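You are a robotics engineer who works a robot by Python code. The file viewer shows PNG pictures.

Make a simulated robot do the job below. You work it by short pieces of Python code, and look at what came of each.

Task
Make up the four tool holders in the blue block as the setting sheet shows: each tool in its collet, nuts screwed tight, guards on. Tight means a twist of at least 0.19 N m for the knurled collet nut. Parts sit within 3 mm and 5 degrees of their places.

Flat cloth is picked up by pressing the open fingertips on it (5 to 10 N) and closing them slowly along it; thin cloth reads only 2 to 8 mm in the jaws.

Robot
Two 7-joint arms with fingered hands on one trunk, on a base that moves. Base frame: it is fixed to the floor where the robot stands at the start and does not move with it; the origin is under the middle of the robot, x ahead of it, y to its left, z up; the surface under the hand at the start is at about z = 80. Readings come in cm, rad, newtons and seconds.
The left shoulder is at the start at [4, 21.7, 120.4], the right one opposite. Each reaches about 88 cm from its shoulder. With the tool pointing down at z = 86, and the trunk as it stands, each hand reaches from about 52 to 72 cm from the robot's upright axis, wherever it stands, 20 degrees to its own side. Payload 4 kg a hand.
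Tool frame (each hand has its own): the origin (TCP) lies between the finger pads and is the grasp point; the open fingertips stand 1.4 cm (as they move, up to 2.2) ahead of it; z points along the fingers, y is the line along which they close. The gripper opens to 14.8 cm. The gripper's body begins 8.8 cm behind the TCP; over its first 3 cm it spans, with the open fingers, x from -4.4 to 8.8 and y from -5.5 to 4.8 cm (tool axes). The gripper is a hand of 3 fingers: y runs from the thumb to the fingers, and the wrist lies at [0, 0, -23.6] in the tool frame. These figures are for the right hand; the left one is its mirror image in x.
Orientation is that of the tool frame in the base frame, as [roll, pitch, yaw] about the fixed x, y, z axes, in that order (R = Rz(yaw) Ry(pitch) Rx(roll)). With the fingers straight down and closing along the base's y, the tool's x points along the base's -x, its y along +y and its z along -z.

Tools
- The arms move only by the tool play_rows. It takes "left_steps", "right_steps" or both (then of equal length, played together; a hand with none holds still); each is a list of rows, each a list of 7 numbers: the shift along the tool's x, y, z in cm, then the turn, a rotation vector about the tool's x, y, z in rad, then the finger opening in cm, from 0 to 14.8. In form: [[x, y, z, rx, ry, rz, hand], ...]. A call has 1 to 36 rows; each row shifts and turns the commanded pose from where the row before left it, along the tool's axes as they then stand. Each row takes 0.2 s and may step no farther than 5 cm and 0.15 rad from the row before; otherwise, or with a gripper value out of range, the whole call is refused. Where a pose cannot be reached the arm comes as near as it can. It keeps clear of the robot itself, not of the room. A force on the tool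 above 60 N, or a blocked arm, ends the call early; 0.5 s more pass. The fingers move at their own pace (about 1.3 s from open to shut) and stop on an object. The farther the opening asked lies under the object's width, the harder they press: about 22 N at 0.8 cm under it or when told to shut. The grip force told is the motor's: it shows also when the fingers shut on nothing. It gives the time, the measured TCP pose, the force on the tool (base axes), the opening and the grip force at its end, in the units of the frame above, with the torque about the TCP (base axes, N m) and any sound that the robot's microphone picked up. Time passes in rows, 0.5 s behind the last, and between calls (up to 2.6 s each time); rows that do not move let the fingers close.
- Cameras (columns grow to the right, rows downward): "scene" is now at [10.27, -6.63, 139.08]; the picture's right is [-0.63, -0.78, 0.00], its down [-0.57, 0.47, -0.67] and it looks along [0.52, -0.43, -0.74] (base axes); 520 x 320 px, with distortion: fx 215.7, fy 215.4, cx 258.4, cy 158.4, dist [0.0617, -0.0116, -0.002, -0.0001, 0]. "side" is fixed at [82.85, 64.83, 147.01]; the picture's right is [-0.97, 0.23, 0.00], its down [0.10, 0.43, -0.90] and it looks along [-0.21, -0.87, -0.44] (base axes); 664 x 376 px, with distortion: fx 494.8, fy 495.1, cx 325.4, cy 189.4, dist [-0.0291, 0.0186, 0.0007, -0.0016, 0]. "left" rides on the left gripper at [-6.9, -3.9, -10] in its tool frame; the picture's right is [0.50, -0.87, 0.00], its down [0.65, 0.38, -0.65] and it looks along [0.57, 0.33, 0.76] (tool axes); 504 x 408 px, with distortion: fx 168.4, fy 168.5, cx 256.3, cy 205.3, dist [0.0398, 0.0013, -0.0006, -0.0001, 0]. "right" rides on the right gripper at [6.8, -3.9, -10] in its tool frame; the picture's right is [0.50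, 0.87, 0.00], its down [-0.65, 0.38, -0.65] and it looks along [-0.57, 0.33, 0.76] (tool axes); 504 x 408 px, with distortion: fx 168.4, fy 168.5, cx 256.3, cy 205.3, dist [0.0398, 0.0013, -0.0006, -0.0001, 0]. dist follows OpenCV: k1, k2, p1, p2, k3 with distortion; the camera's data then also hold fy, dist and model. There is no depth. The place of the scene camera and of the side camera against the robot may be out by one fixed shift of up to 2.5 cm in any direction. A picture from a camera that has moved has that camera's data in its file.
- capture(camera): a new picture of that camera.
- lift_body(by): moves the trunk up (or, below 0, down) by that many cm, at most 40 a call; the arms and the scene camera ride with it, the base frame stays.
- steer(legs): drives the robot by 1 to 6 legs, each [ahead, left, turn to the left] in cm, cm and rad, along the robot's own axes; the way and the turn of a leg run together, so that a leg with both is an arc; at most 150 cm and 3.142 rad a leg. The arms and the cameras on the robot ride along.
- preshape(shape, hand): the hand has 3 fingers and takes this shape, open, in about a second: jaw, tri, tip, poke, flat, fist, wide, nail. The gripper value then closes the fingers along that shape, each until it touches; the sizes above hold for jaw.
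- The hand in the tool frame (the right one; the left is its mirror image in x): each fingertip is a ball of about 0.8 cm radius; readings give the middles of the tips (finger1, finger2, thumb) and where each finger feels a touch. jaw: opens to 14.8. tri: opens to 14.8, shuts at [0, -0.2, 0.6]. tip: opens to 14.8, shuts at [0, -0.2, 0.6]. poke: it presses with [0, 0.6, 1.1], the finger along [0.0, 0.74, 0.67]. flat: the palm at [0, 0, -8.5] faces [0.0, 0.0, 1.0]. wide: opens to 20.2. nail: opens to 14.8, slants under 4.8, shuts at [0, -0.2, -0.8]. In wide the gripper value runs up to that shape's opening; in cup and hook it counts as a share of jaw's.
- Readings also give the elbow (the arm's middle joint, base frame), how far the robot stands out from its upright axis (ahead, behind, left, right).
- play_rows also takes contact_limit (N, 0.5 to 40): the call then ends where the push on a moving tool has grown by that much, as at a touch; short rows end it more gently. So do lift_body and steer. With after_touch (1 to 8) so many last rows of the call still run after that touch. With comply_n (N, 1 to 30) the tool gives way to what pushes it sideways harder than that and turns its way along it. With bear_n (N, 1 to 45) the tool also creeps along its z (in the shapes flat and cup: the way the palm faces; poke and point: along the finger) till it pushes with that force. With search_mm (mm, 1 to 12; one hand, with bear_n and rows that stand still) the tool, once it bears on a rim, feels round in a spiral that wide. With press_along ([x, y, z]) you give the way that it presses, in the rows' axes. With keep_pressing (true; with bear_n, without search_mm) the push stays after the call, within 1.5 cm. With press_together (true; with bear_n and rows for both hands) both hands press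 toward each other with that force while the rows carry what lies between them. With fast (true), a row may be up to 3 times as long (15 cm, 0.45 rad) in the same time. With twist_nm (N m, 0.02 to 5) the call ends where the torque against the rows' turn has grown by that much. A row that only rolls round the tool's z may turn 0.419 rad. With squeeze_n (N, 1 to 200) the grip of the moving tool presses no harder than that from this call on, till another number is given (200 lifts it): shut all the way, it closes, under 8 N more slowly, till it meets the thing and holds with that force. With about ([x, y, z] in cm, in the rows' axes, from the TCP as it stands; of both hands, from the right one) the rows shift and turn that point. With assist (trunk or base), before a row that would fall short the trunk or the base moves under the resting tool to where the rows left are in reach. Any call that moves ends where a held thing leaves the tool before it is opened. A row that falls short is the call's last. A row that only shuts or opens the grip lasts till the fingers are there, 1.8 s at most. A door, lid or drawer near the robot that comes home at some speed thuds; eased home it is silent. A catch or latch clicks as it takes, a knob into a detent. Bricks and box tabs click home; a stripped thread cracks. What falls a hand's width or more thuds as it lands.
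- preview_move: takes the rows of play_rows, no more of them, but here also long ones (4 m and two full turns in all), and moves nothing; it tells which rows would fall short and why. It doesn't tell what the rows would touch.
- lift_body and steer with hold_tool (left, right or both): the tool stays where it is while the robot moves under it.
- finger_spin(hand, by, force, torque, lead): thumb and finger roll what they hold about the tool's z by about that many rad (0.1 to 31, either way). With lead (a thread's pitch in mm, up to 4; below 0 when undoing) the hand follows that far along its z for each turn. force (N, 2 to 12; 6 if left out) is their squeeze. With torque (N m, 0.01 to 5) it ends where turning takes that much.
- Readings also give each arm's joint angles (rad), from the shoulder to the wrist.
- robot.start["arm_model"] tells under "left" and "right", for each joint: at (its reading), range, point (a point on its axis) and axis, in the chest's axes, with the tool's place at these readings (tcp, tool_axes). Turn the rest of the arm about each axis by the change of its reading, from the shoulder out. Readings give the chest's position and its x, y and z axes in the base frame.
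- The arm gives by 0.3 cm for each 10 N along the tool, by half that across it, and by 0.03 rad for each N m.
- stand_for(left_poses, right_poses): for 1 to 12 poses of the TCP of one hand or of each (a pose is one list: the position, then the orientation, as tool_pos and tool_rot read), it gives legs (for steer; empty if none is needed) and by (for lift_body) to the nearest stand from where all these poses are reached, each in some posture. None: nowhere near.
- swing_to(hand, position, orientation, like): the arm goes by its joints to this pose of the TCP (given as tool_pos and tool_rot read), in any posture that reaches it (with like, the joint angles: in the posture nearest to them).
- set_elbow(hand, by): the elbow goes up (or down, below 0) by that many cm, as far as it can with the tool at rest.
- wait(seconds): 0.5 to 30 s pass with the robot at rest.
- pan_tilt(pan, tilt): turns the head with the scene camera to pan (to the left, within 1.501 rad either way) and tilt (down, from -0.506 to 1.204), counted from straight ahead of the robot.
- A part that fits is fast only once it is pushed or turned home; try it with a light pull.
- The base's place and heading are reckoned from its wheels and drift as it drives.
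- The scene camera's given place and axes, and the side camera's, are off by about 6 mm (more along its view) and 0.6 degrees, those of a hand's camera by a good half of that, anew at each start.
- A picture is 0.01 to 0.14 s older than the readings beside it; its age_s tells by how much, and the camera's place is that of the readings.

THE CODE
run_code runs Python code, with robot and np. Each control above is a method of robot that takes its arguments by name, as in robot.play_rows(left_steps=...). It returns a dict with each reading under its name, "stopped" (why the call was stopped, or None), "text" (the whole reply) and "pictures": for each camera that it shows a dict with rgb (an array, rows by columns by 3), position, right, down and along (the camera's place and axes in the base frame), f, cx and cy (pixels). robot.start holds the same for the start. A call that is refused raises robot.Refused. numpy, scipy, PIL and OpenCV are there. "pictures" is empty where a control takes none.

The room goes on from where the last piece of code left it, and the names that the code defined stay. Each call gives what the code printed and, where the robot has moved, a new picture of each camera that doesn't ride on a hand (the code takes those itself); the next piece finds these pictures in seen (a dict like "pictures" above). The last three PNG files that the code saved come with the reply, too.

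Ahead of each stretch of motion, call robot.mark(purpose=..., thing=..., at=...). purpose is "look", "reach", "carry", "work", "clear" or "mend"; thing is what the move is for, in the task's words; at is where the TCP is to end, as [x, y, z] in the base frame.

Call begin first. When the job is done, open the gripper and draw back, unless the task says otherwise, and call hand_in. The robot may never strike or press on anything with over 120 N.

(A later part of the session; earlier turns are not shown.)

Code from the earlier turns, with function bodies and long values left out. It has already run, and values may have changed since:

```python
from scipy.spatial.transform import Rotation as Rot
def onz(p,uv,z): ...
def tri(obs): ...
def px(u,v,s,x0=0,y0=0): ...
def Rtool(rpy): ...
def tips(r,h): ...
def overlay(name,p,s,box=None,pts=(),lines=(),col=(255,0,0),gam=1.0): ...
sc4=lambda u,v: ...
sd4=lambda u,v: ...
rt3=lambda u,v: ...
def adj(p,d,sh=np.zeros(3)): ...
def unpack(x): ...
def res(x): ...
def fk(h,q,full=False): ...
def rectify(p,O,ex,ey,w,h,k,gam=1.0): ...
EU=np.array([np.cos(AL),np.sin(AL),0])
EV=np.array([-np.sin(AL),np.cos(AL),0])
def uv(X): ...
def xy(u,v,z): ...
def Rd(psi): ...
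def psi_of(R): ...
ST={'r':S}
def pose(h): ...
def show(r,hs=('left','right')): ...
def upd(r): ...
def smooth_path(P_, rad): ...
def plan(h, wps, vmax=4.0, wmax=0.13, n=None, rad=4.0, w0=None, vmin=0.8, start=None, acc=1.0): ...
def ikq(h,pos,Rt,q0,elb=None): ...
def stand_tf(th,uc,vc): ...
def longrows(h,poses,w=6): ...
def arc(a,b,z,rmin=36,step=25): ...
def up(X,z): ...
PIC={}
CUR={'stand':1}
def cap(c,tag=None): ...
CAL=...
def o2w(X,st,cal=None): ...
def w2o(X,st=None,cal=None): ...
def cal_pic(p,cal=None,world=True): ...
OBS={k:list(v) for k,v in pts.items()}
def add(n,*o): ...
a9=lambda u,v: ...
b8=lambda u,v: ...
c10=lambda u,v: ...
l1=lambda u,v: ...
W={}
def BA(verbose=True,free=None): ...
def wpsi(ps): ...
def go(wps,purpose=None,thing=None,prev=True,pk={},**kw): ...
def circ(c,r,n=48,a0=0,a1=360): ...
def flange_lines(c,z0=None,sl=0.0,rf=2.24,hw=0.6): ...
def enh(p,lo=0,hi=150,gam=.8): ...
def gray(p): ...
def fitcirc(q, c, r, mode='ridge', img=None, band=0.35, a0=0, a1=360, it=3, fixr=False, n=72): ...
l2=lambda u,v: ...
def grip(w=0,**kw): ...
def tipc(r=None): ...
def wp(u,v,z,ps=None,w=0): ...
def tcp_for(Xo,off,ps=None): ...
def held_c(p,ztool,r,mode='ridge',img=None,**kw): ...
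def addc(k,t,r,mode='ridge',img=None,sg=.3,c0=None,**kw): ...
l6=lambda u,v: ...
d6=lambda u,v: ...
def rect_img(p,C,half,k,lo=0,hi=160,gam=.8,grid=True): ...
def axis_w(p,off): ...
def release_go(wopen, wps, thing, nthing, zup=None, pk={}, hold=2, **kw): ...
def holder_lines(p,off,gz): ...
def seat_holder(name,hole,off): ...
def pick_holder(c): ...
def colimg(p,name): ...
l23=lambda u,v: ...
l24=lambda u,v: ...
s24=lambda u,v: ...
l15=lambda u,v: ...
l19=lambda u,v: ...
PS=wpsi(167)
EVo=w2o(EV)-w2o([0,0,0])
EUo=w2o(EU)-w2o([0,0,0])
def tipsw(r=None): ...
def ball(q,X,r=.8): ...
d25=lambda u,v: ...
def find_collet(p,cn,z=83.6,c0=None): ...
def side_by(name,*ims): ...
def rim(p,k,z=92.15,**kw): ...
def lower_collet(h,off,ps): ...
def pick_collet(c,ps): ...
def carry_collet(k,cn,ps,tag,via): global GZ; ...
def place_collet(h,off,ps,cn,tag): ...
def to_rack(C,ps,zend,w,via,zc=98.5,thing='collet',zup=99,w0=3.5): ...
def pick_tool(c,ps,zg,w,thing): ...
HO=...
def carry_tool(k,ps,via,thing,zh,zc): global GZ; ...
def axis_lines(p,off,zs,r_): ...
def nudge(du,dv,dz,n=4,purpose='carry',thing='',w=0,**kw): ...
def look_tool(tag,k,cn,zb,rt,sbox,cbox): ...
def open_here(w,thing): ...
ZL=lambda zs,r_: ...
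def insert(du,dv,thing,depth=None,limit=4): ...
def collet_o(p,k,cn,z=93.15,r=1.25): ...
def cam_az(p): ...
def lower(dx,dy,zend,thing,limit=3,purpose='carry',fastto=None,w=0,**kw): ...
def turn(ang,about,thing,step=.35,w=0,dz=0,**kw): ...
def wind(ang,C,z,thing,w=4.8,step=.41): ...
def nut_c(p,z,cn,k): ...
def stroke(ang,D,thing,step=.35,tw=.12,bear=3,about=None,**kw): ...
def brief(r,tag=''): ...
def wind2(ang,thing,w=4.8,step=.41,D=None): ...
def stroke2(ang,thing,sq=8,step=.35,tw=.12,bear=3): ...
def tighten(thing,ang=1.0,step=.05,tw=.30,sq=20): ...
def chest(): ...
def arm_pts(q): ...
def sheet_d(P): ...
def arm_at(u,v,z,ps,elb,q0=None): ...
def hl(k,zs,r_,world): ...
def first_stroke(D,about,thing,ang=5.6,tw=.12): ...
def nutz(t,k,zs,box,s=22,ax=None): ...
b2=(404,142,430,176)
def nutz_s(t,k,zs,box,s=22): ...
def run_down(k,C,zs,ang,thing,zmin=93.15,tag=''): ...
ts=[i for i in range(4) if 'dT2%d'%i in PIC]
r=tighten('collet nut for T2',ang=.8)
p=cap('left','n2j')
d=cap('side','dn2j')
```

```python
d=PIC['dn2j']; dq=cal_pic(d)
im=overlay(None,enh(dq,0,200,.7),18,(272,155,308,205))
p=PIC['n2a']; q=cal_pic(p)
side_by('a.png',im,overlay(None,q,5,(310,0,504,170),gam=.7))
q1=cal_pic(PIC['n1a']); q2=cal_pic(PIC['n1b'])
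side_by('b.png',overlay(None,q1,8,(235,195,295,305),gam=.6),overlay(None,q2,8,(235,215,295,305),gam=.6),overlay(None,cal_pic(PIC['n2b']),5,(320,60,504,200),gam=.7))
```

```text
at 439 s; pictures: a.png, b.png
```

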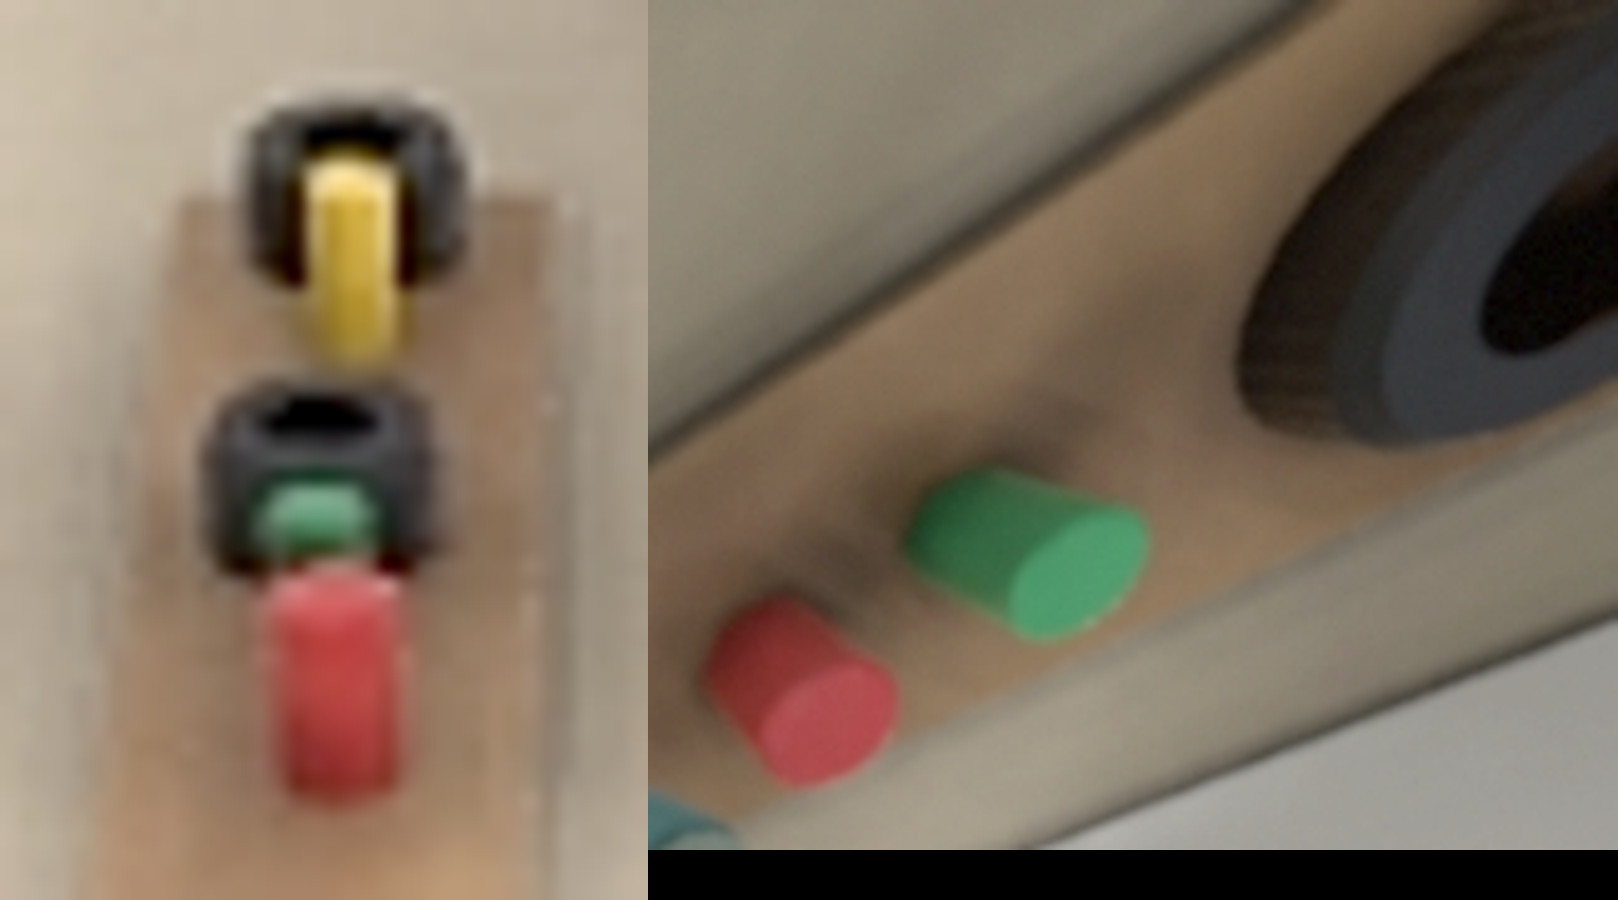

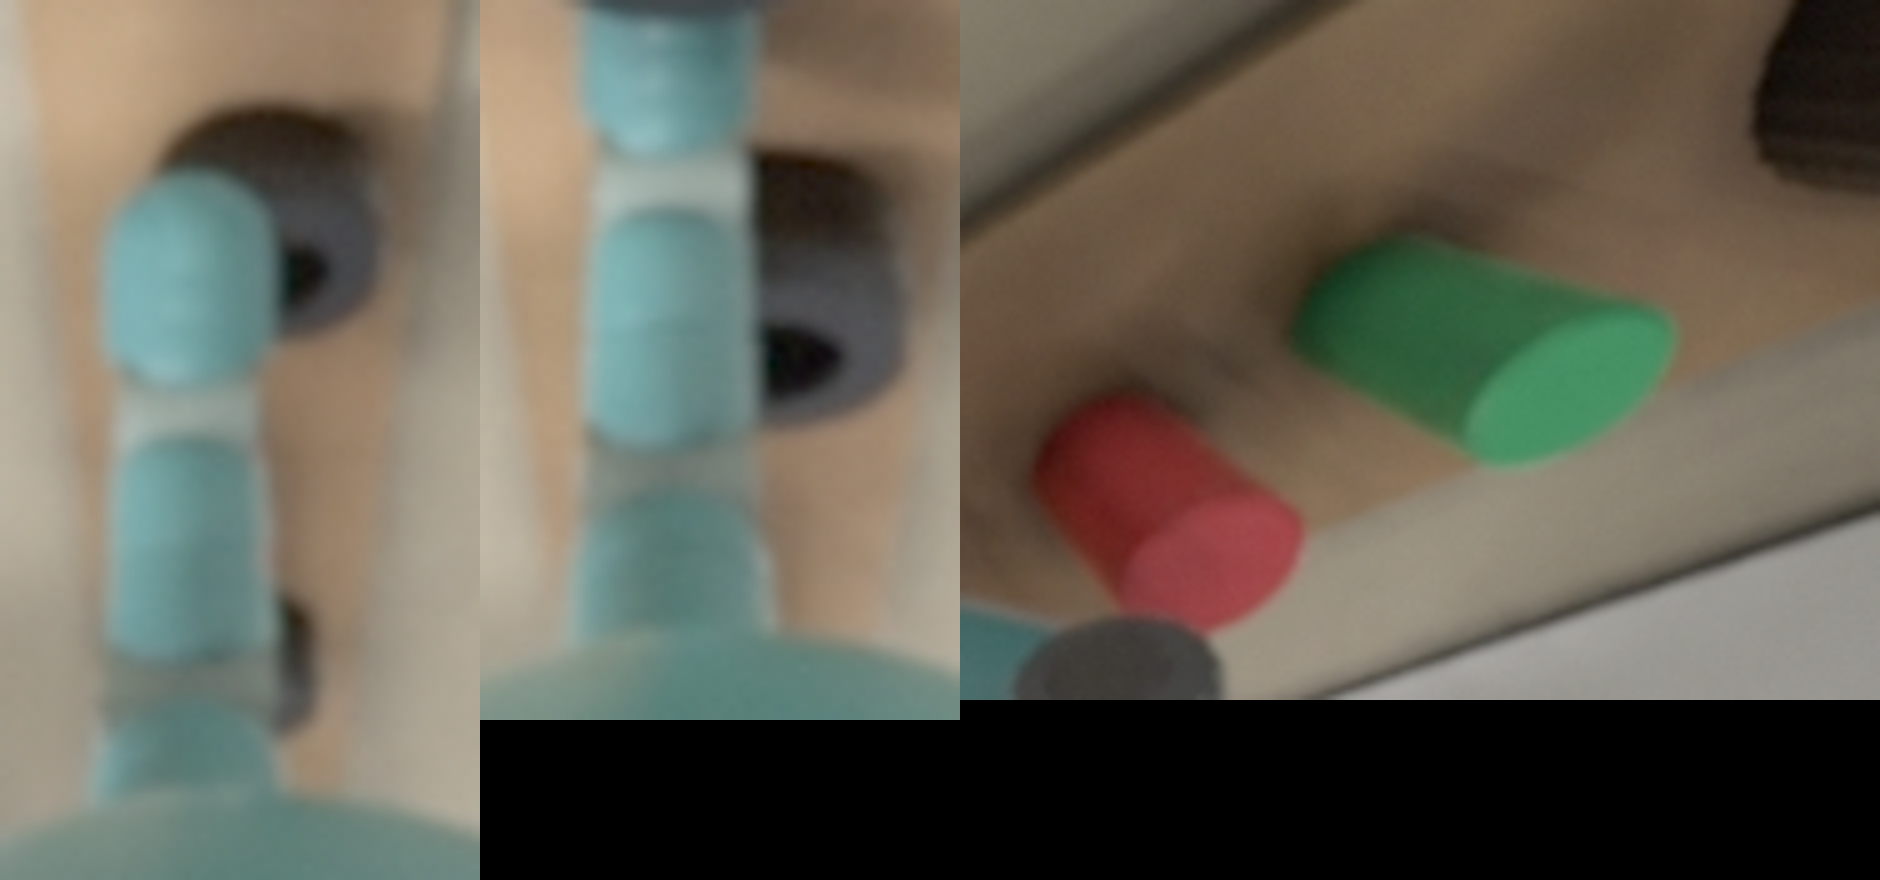

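```python
q=cal_pic(PIC['n2a']); P5=lambda x,y:px(x-648,y,5,310,0)
c0=onz(dq,px(322,415,18,272,155),82.65); print('nut3 side',uv(c0).round(2))
c4=onz(dq,px(352,133,18,272,155),82.65); print('nut4 side',uv(c4).round(2))
gy=onz(dq,px(352,178,18,272,155),83.65); print('yellow side',uv(gy).round(2), 'foot',uv(onz(dq,px(355,372,18,272,155),80.43)).round(2))
print('red side',uv(onz(dq,px(336,590,18,272,155),83.65)).round(2),'green',uv(onz(dq,px(318,508,18,272,155),83.65)).round(2))
c3,r_,e,n=fitcirc(q,c0,1.02,'out',band=.5,fixr=True); print('nut3',uv(c3).round(2),r_,e,n)
for nm,pt in (('top edge',(1385,375)),('hole',(1483,320))): print(nm,np.linalg.norm(onz(q,P5(*pt),82.65)[:2]-c3[:2]))
for nm,pt in (('chamfer low',(1337,375)),('bottom',(1238,365))):
    for z in (80.43,82.1,82.2,82.3,82.4): print(nm,z,round(np.linalg.norm(onz(q,P5(*pt),z)[:2]-c3[:2]),2),end='; ')
    print()
for k,cn,pa,pb in (('gred','red',(828,720),(1212,565)),('ggreen','green',(1080,572),(1570,388))):
    X,res=tri([(q,P5(*pa)),(cal_pic(PIC['n2b']),px(pb[0]-960,pb[1],5,320,60))]); print(k,uv(X).round(2),res)
    for t in ('n2a','n2b'):
        qq=cal_pic(PIC[t]); X0=X.copy(); X0[2]=83.65
        c,r_,e,n=fitcirc(qq,X0,.9,'in',img=colimg(PIC[t],cn)+ (PIC[t]['rgb'][...,2].astype(float)*1.5),band=.35); print('  ',t,uv(c).round(2),round(r_,3),round(e,3),n)
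qq=cal_pic(PIC['n1a']); X0=W['gblue'].copy(); X0[2]=83.65
c,r_,e,n=fitcirc(qq,X0,.85,'in',img=PIC['n1a']['rgb'][...,2].astype(float),band=.35); print('blue',uv(c).round(2),round(r_,3),round(e,3),n)
W['nut3']=c3; W['nut4']=c4; W['gyellow']=gy
```

```text
nut3 side [ 47.65 -54.55  82.65]
nut4 side [ 47.77 -66.64  82.65]
yellow side [ 47.51 -62.28  83.65] foot [ 47.5  -61.11  80.43]
red side [ 46.91 -45.78  83.65] green [ 47.37 -48.81  83.65]
nut3 [ 47.53 -54.59  82.65] 1.020008580927968 0.0023598519926728047 36
top edge 1.8204362901116002
hole 0.9661162473396456
chamfer low 80.43 1.32; chamfer low 82.1 1.92; chamfer low 82.2 1.99; chamfer low 82.3 2.05; chamfer low 82.4 2.12; 
bottom 80.43 1.96; bottom 82.1 3.05; bottom 82.2 3.12; bottom 82.3 3.19; bottom 82.4 3.26; 
gred [ 46.86 -45.75  83.54] [array([ 0.1, -0.1]), array([-0.1,  0.1])]
   n2a [ 46.73 -45.68  83.65] 1.006 0.02 72
   n2b [ 47.   -45.66  83.65] 0.891 0.021 72
ggreen [ 47.16 -49.14  83.46] [array([-0.1,  0.1]), array([ 0.2, -0.1])]
   n2a [ 47.22 -49.    83.65] 0.816 0.014 72
   n2b [ 47.28 -48.96  83.65] 0.813 0.009 72
blue [ 47.38 -24.46  83.65] 0.94 0.017 72
at 439 s; pictures: none, as the robot has not moved
```

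```python
c,Rc=chest(); Pn=arm_pts(np.array(ST['r']['left_joint angles'])); print('shoulder now',Pn[1].round(1), 'upper',np.linalg.norm(Pn[3]-Pn[1]).round(1),'fore',np.linalg.norm(Pn[5]-Pn[3]).round(1))
SH0=Pn[1].copy()
def sim(u,v,z,dv=0,lift=0,elb=120,du=0,ps=None,q0=(1.3,.95,-1.6,.95,-2.0,1.5,-.9)):
    sh=np.array([du,dv,lift]); X=w2o(xy(u-du,v-dv,z-lift))
    q,e=ikq('left',Rc.T@(X-c),Rc.T@Rd(PS if ps is None else ps),np.array(q0),elb=elb-lift-c[2]); P=arm_pts(q)+sh
    seg=lambda a,b:a+np.linspace(0,1,30)[:,None]*(b-a)
    return e,q,P,sheet_d(seg(P[1],P[3])).min(),sheet_d(P[3])[0],min(sheet_d(seg(P[4],P[5])).min(),sheet_d(seg(P[3],P[4])).min())
for nm,(u,v) in (('nut3',(47.55,-54.6)),('nut4',(47.8,-66.6))):
  for lift in (0,8):
    for sv in (-25,-30,-35,-40,-48):
        out=[]
        for de in (-6,0,20):
            e,q,P,d1,d2,d3=sim(u,v,82.4,sv-SH0[1],lift,120+lift+de)
            out.append('e%.1f q4 %.2f elb %s d %.1f %.1f'%(e,q[3],P[3].round(0),d2,d3))
        print(nm,'lift',lift,'sv',sv,' | '.join(out))
```

```text
shoulder now [ -3.3  -8.6 121.1] upper 36.6 fore 27.9
nut3 lift 0 sv -25 e0.0 q4 0.89 elb [ 32. -33. 114.] d 10.2 6.3 | e0.0 q4 0.89 elb [ 32. -35. 119.] d 13.4 9.0 | e0.0 q4 0.89 elb [ 31. -37. 121.] d 15.2 9.5
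nut3 lift 0 sv -30 e0.0 q4 1.08 elb [ 33. -32. 114.] d 10.4 6.7 | e0.0 q4 1.08 elb [ 33. -35. 119.] d 13.7 9.4 | e0.0 q4 1.08 elb [ 33. -37. 122.] d 16.3 10.1
nut3 lift 0 sv -35 e0.0 q4 1.21 elb [ 33. -33. 114.] d 10.5 6.8 | e0.0 q4 1.21 elb [ 33. -35. 119.] d 13.8 9.5 | e0.0 q4 1.21 elb [ 33. -37. 122.] d 16.6 10.4
nut3 lift 0 sv -40 e0.0 q4 1.30 elb [ 32. -33. 115.] d 10.7 6.8 | e0.0 q4 1.30 elb [ 33. -35. 119.] d 13.8 9.3 | e0.0 q4 1.30 elb [ 33. -37. 122.] d 16.5 10.3
nut3 lift 0 sv -48 e0.0 q4 1.39 elb [ 31. -35. 118.] d 12.8 8.0 | e0.0 q4 1.39 elb [ 31. -36. 119.] d 13.8 8.6 | e0.0 q4 1.39 elb [ 32. -37. 121.] d 15.1 9.3
nut3 lift 8 sv -25 e0.0 q4 0.61 elb [ 30. -38. 120.] d 14.9 8.7 | e0.0 q4 0.61 elb [ 29. -40. 121.] d 16.4 9.1 | e0.0 q4 0.61 elb [ 29. -40. 121.] d 16.5 9.1
nut3 lift 8 sv -30 e0.0 q4 0.86 elb [ 32. -37. 121.] d 15.4 9.5 | e0.0 q4 0.86 elb [ 31. -41. 124.] d 18.4 10.2 | e0.0 q4 0.86 elb [ 31. -41. 124.] d 18.4 10.2
nut3 lift 8 sv -35 e0.0 q4 1.02 elb [ 32. -37. 121.] d 15.7 9.8 | e0.0 q4 1.02 elb [ 33. -41. 125.] d 19.5 10.7 | e0.0 q4 1.02 elb [ 33. -41. 125.] d 19.6 10.7
nut3 lift 8 sv -40 e0.0 q4 1.13 elb [ 32. -37. 122.] d 16.0 9.8 | e0.0 q4 1.13 elb [ 33. -41. 126.] d 19.9 10.9 | e0.0 q4 1.13 elb [ 33. -42. 126.] d 20.3 10.9
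nut3 lift 8 sv -48 e0.0 q4 1.23 elb [ 32. -39. 123.] d 17.0 9.7 | e0.0 q4 1.23 elb [ 33. -42. 126.] d 20.1 10.7 | e0.0 q4 1.23 elb [ 33. -43. 127.] d 20.8 10.9
nut4 lift 0 sv -25 e2.4 q4 0.19 elb [ 24. -48. 113.] d 12.7 3.7 | e2.4 q4 0.19 elb [ 24. -48. 113.] d 12.7 3.7 | e2.4 q4 0.19 elb [ 24. -48. 113.] d 12.7 3.8
nut4 lift 0 sv -30 e0.0 q4 0.20 elb [ 26. -51. 113.] d 11.4 4.1 | e0.1 q4 0.21 elb [ 26. -50. 113.] d 11.3 4.4 | e0.1 q4 0.29 elb [ 26. -50. 114.] d 11.8 5.8
nut4 lift 0 sv -35 e0.0 q4 0.77 elb [ 31. -46. 114.] d 8.9 6.2 | e0.0 q4 0.77 elb [ 31. -48. 118.] d 12.9 8.7 | e0.0 q4 0.77 elb [ 30. -50. 120.] d 14.4 9.0
nut4 lift 0 sv -40 e0.0 q4 0.99 elb [ 32. -45. 114.] d 8.5 6.5 | e0.0 q4 0.99 elb [ 33. -47. 119.] d 13.1 9.4 | e0.0 q4 0.99 elb [ 32. -49. 121.] d 15.8 10.0
nut4 lift 0 sv -48 e0.0 q4 1.22 elb [ 33. -45. 114.] d 8.8 6.8 | e0.0 q4 1.22 elb [ 33. -47. 119.] d 13.3 9.6 | e0.0 q4 1.22 elb [ 33. -49. 122.] d 16.5 10.5
nut4 lift 8 sv -25 e4.2 q4 0.19 elb [ 23. -47. 117.] d 15.8 5.0 | e4.2 q4 0.19 elb [ 23. -47. 117.] d 15.8 5.0 | e4.2 q4 0.19 elb [ 23. -47. 117.] d 15.8 5.0
nut4 lift 8 sv -30 e1.9 q4 0.19 elb [ 25. -50. 116.] d 14.7 5.4 | e1.9 q4 0.19 elb [ 25. -50. 116.] d 14.7 5.4 | e1.9 q4 0.19 elb [ 25. -50. 116.] d 14.7 5.5
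nut4 lift 8 sv -35 e0.0 q4 0.36 elb [ 27. -52. 118.] d 13.9 7.4 | e0.0 q4 0.36 elb [ 27. -52. 118.] d 14.5 7.7 | e0.1 q4 0.38 elb [ 27. -52. 119.] d 14.8 7.9
nut4 lift 8 sv -40 e0.0 q4 0.76 elb [ 31. -50. 121.] d 15.2 9.4 | e0.0 q4 0.76 elb [ 31. -53. 123.] d 17.5 9.9 | e0.0 q4 0.76 elb [ 31. -53. 123.] d 17.6 9.9
nut4 lift 8 sv -48 e0.0 q4 1.03 elb [ 33. -49. 121.] d 15.6 9.9 | e0.0 q4 1.03 elb [ 33. -53. 125.] d 19.5 10.9 | e0.0 q4 1.03 elb [ 33. -53. 126.] d 19.7 10.9
at 439 s; pictures: none, as the robot has not moved
```

```python
for nm,(u,v) in (('T3',(11.2,-55.6)),('T4',(11.2,-64.1))):
  for lift in (0,8):
    for sv in ((-26,-29,-32,-36) if nm=='T3' else (-34,-37,-40,-44)):
        out=[]
        for z in (93.3,105.5):
            e,q,P,d1,d2,d3=sim(u,v,z,sv-SH0[1],lift,119+lift,q0=(1.4,.85,-1.4,2.29,-2.3,2.0,.2))
            out.append('e%.1f q %s elb %s d %.1f %.1f'%(e,q.round(2),P[3].round(0),d2,d3))
        print(nm,'lift',lift,'sv',sv,' | '.join(out))
print(arm_pts(np.array(ST['r']['left_joint angles'])).round(1))
print(ST['r']['stands out'])
```

```text
T3 lift 0 sv -26 e0.0 q [ 1.49  0.89 -1.63  2.28 -2.27  1.83  0.34] elb [ 32. -37. 119.] d 13.3 13.3 | e0.0 q [ 1.46  0.83 -1.11  2.26 -2.34  2.46  0.01] elb [ 31. -39. 119.] d 13.9 13.9
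T3 lift 0 sv -29 e0.0 q [ 1.48  0.96 -1.63  2.38 -2.28  1.84  0.38] elb [ 32. -37. 119.] d 13.1 13.1 | e0.0 q [ 1.44  0.89 -1.08  2.35 -2.29  2.45  0.06] elb [ 32. -39. 119.] d 13.7 13.7
T3 lift 0 sv -32 e0.0 q [ 1.47  1.03 -1.64  2.47 -2.3   1.84  0.4 ] elb [ 33. -38. 119.] d 13.0 13.0 | e0.0 q [ 1.43  0.96 -1.04  2.44 -2.24  2.44  0.1 ] elb [ 32. -40. 119.] d 13.6 13.6
T3 lift 0 sv -36 e1.7 q [ 1.57  1.11 -1.77  2.51 -2.24  1.75  0.4 ] elb [ 33. -39. 120.] d 14.5 14.3 | e1.0 q [ 1.43  1.05 -1.    2.51 -2.14  2.41  0.12] elb [ 33. -41. 120.] d 13.9 13.9
T3 lift 8 sv -26 e0.0 q [ 1.52  0.84 -1.97  2.21 -2.3   1.48  0.53] elb [ 31. -38. 126.] d 20.9 19.1 | e0.0 q [ 1.47  0.89 -1.44  2.29 -2.26  2.03  0.25] elb [ 32. -37. 127.] d 21.2 21.2
T3 lift 8 sv -29 e0.0 q [ 1.52  0.9  -1.99  2.3  -2.35  1.49  0.57] elb [ 32. -39. 126.] d 20.7 18.8 | e0.0 q [ 1.46  0.96 -1.43  2.39 -2.25  2.03  0.28] elb [ 32. -37. 127.] d 21.1 21.1
T3 lift 8 sv -32 e0.0 q [ 1.52  0.96 -2.03  2.39 -2.41  1.5   0.6 ] elb [ 32. -40. 126.] d 20.6 18.6 | e0.0 q [ 1.45  1.03 -1.42  2.48 -2.25  2.02  0.31] elb [ 33. -38. 127.] d 21.0 21.0
T3 lift 8 sv -36 e0.0 q [ 1.51  1.05 -2.08  2.5  -2.49  1.51  0.63] elb [ 33. -41. 126.] d 20.5 18.3 | e2.0 q [ 1.54  1.12 -1.53  2.51 -2.16  1.94  0.3 ] elb [ 33. -39. 129.] d 22.6 22.6
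T4 lift 0 sv -34 e0.0 q [ 1.49  0.88 -1.62  2.27 -2.27  1.83  0.34] elb [ 32. -45. 119.] d 13.2 13.2 | e0.0 q [ 1.46  0.82 -1.12  2.24 -2.35  2.46  0.  ] elb [ 31. -47. 119.] d 14.0 14.0
T4 lift 0 sv -37 e0.0 q [ 1.48  0.95 -1.63  2.36 -2.28  1.84  0.37] elb [ 32. -46. 119.] d 13.1 13.1 | e0.0 q [ 1.45  0.88 -1.08  2.34 -2.3   2.45  0.05] elb [ 32. -48. 119.] d 13.7 13.7
T4 lift 0 sv -40 e0.0 q [ 1.47  1.02 -1.64  2.46 -2.3   1.84  0.4 ] elb [ 33. -46. 119.] d 13.0 13.0 | e0.0 q [ 1.43  0.94 -1.04  2.43 -2.25  2.45  0.1 ] elb [ 32. -49. 119.] d 13.6 13.6
T4 lift 0 sv -44 e1.4 q [ 1.55  1.1  -1.74  2.51 -2.25  1.77  0.4 ] elb [ 33. -47. 120.] d 14.2 14.1 | e0.7 q [ 1.43  1.03 -1.    2.51 -2.15  2.42  0.12] elb [ 33. -49. 120.] d 13.8 13.8
T4 lift 8 sv -34 e0.0 q [ 1.52  0.83 -1.96  2.19 -2.29  1.48  0.52] elb [ 31. -47. 126.] d 20.9 19.2 | e0.0 q [ 1.47  0.88 -1.44  2.27 -2.26  2.03  0.24] elb [ 32. -45. 127.] d 21.2 21.2
T4 lift 8 sv -37 e0.0 q [ 1.52  0.89 -1.99  2.29 -2.34  1.49  0.56] elb [ 32. -48. 126.] d 20.7 18.9 | e0.0 q [ 1.46  0.95 -1.44  2.37 -2.26  2.03  0.28] elb [ 32. -46. 127.] d 21.1 21.1
T4 lift 8 sv -40 e0.0 q [ 1.52  0.95 -2.02  2.38 -2.4   1.5   0.59] elb [ 32. -48. 126.] d 20.6 18.6 | e0.0 q [ 1.45  1.01 -1.43  2.47 -2.25  2.02  0.31] elb [ 33. -46. 127.] d 21.0 21.0
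T4 lift 8 sv -44 e0.0 q [ 1.51  1.04 -2.08  2.49 -2.48  1.51  0.62] elb [ 33. -49. 126.] d 20.5 18.3 | e1.7 q [ 1.52  1.11 -1.51  2.51 -2.17  1.95  0.3 ] elb [ 33. -47. 128.] d 22.3 22.3
[[ -9.6 -11.7 121.1]
 [ -3.3  -8.6 121.1]
 [  6.8 -12.9 121.3]
 [ 29.1 -25.7 121.2]
 [ 24.9 -33.9 119.7]
 [ 11.4 -46.7 116.7]
 [ 11.3 -46.8 111.2]
 [ 11.3 -46.8  93.2]]
[54.0, 27.6, 49.9, 61.0]
at 439 s; pictures: none, as the robot has not moved
```

```python
s=cap('scene','sfloor'); sq=cal_pic(s)
for nm,pt in (('stool foot1',(410,211)),('stool foot2',(487,263)),('table leg',(327,201)),('machine',(350,122)),('machine2',(440,180))): print(nm,uv(onz(sq,pt,0)).round(0))
print('right hand',uv(o2w(pose('right')[0],2)).round(0),'elbow',uv(o2w(ST['r']['right_elbow'],2)).round(0))
pr=cap('right','rfloor'); 
cb=np.array([-24.6,-15.1]); 
L=[circ(xy(cb[0],cb[1]-30,0),32),circ(xy(-49,-92,0),10)]
Lr=[circ(xy(cb[0],cb[1]-30,0),32),circ(xy(-49,-92,0),10),np.array([xy(-49,v,100) for v in np.linspace(-62,-100,10)])]
side_by('a.png',overlay(None,sq,1.8,None,lines=L),overlay(None,cal_pic(pr),1.8,None,lines=Lr))
print([k for k in PIC if PIC[k]['cam']=='scene'][:12])
```

```text
stool foot1 [ -33. -143.    0.]
stool foot2 [ -75. -144.    0.]
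table leg [   8. -107.    0.]
machine [  46. -190.    0.]
machine2 [ -35. -183.    0.]
right hand [-49. -62. 111.] elbow [-70. -43. 140.]
['s1', 's5', 's6', 's11', 's13', 's23', 's24', 's27', 's28', 's29', 's42', 'sl43']
at 439 s; pictures: a.png
```

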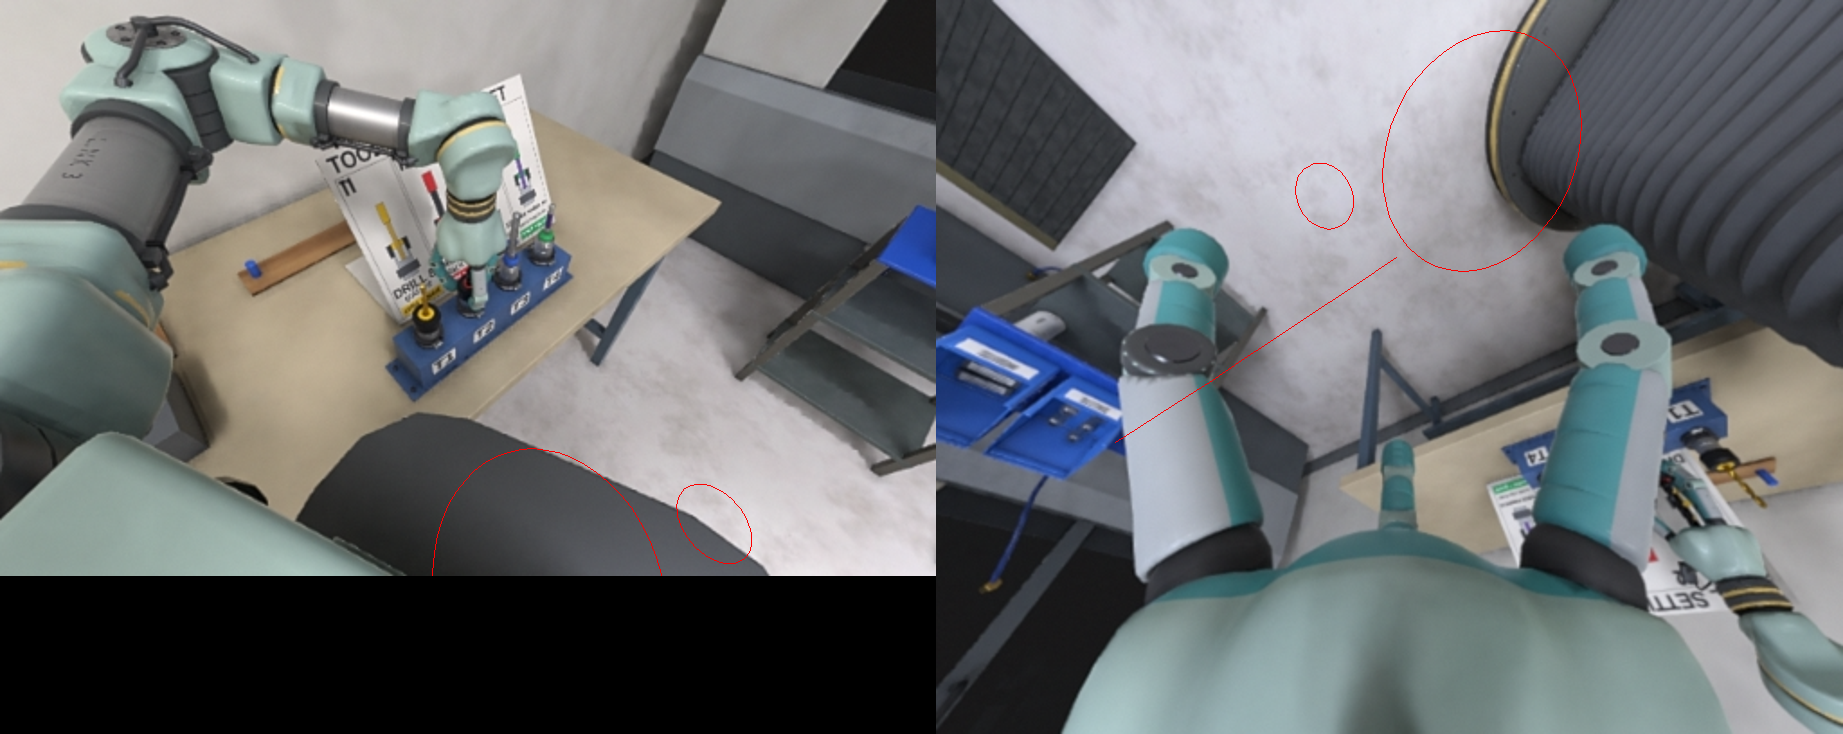

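```python
def reframe():
    global EUo,EVo,PS
    n=CUR['stand']; Rz=Rot.from_euler('z',CAL['st'][n][2]).as_matrix(); EUo=EU@Rz; EVo=EV@Rz
print(EUo,EVo,PS,wpsi(167)); reframe(); print(EUo,EVo)
HW={k:o2w(HO[k],2) for k in HO}; HW['T1']=o2w([28.98,-48.03,93.15],2); HW['T2']=o2w([26.74,-56.2,93.15],2)
print({k:uv(v).round(2) for k,v in HW.items()})
open_here(5.0,'collet nut for T2')
p0,_=pose('left'); robot.mark(purpose='clear',thing='collet nut for T2',at=[float(round(x,2)) for x in p0+[0,0,9]])
r=upd(robot.lift_body(by=9)); brief(r,'lift'); print(r['chest position'],r['trunk travel left (down, up)'])
p0,_=pose('left')
r=go([(p0[0],p0[1],105,PS,5.2),wp(26,-38,111,PS,5.6)],'reach','collet nut for T3',pk=dict(vmax=3.6,rad=3,w0=5))
def drive(dv,du=0,purpose='reach',thing='',**kw):
    x,y,h=ST['r']['robot x, y, heading']; D=du*EUo+dv*EVo; leg=[float(D[0]*np.cos(h)+D[1]*np.sin(h)),float(-D[0]*np.sin(h)+D[1]*np.cos(h)),0.]
    robot.mark(purpose=purpose,thing=thing,at=[float(round(a,2)) for a in pose('left')[0]+D]); print('leg',leg)
    r=upd(robot.steer(legs=[leg],**kw)); brief(r,'drive'); x1,y1,h1=r['robot x, y, heading']; d_=np.array([x1-x,y1-y,0]); print('odo moved',(d_@EUo).round(2),(d_@EVo).round(2),round(h1-h,4)); return r
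if r and not r['stopped']: r=drive(-20,thing='collet nut for T3')
```

```text
[ 0.963 -0.269  0.   ] [0.269 0.963 0.   ] 163.8669516745622 163.8771569665926
[ 0.963 -0.269  0.   ] [0.269 0.963 0.   ]
{'T4': array([ 11.23, -64.04,  93.15]), 'T3': array([ 11.2 , -55.66,  93.15]), 'T2': array([ 11.02, -47.24,  93.15]), 'T1': array([ 10.98, -38.77,  93.15])}
open [26.96, -56.31, 92.95] 5.01 [0.8, -0.8, -0.2]
lift t 442.4 [ 27.03 -56.22 102.07] psi 167 F [1.0, 0.8, 0.4] M [0.02, 0.01, -0.02] w 5.03 g 0.2 q7 0.344 elb 130.23 | None {}
[1.16, -15.75, 130.14] [-47.2, 3.4]
9 rows
t 445.5 stopped: None
left pos [43.62, -51.0, 111.19] psi 164.1 tilt [0.06 0.02] F [-0.3, 0.1, -0.3] M [0.0, -0.01, 0.03] w 5.49 g 0.0
   q [1.876, 1.126, -1.815, 1.969, -2.04, 1.88, -0.243] elbow [57.83, -26.35, 135.3] tips [[-3.09, 1.6, 0.62], [3.07, 1.81, 0.59], [0.03, -3.49, 0.64]]
   left joints allow a turn about the tool's z of : [2.793, -3.84]
leg [17.863260966448514, -8.994659951579978, 0.0]
drive t 448.1 [ 37.99 -69.81 111.3 ] psi 164 F [-0.3, 0.4, -0.1] M [-0.03, 0.05, 0.0] w 5.49 g 0.0 q7 -0.243 elb 134.81 | None {}
odo moved -0.49 -18.92 -0.008
at 448 s; pictures: scene, side
```

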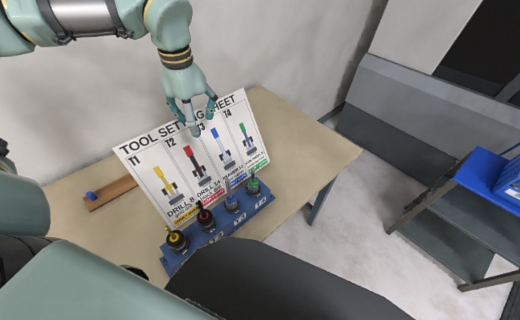

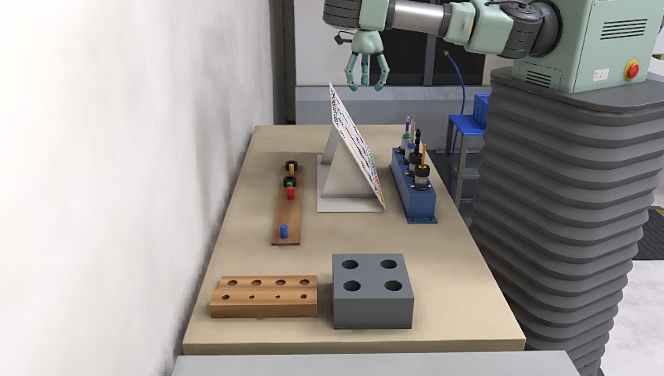

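```python
CAL['st'][3]=CAL['st'][2].copy(); CUR['stand']=3
p=cap('left','b3'); s=cap('scene','sb3'); d=cap('side','db3')
names=['sheetTL','sheetTR','sheetBL','blkFL','blkFR','blkBL','gblue','gred','ggreen','nut3','nut4','gyellow','stripcorner']
pts=[W[n] for n in names]
Ls=[circ(HW[k],1.0) for k in HW]
side_by('a.png',overlay(None,cal_pic(p),3.6,None,gam=.8,pts=pts,lines=Ls))
side_by('b.png',overlay(None,cal_pic(s),8,(75,80,290,270),gam=.8,pts=pts,lines=Ls))
tips=[o2w(p['tp']+p['tR']@np.array(t),3) for t in ST['r']['left_fingertips']]
side_by('c.png',overlay(None,cal_pic(d),12,(335,40,400,100),pts=tips))
print({n:[(o[0]['cam'],o[0]['stand']) for o in OBS[n]] for n in ('sheetTL','sheetTR','sheetBL','stripcorner')})
```

```text
{'sheetTL': [('scene', 0), ('side', 0), ('scene', 1), ('scene', 2)], 'sheetTR': [('scene', 0), ('side', 0), ('scene', 1), ('scene', 2)], 'sheetBL': [('scene', 0), ('side', 0), ('right', 0), ('scene', 1), ('left', 1)], 'stripcorner': [('scene', 0), ('side', 0), ('right', 0), ('scene', 1), ('scene', 2), ('left', 2), ('left', 1)]}
at 448 s; pictures: a.png, b.png, c.png
```

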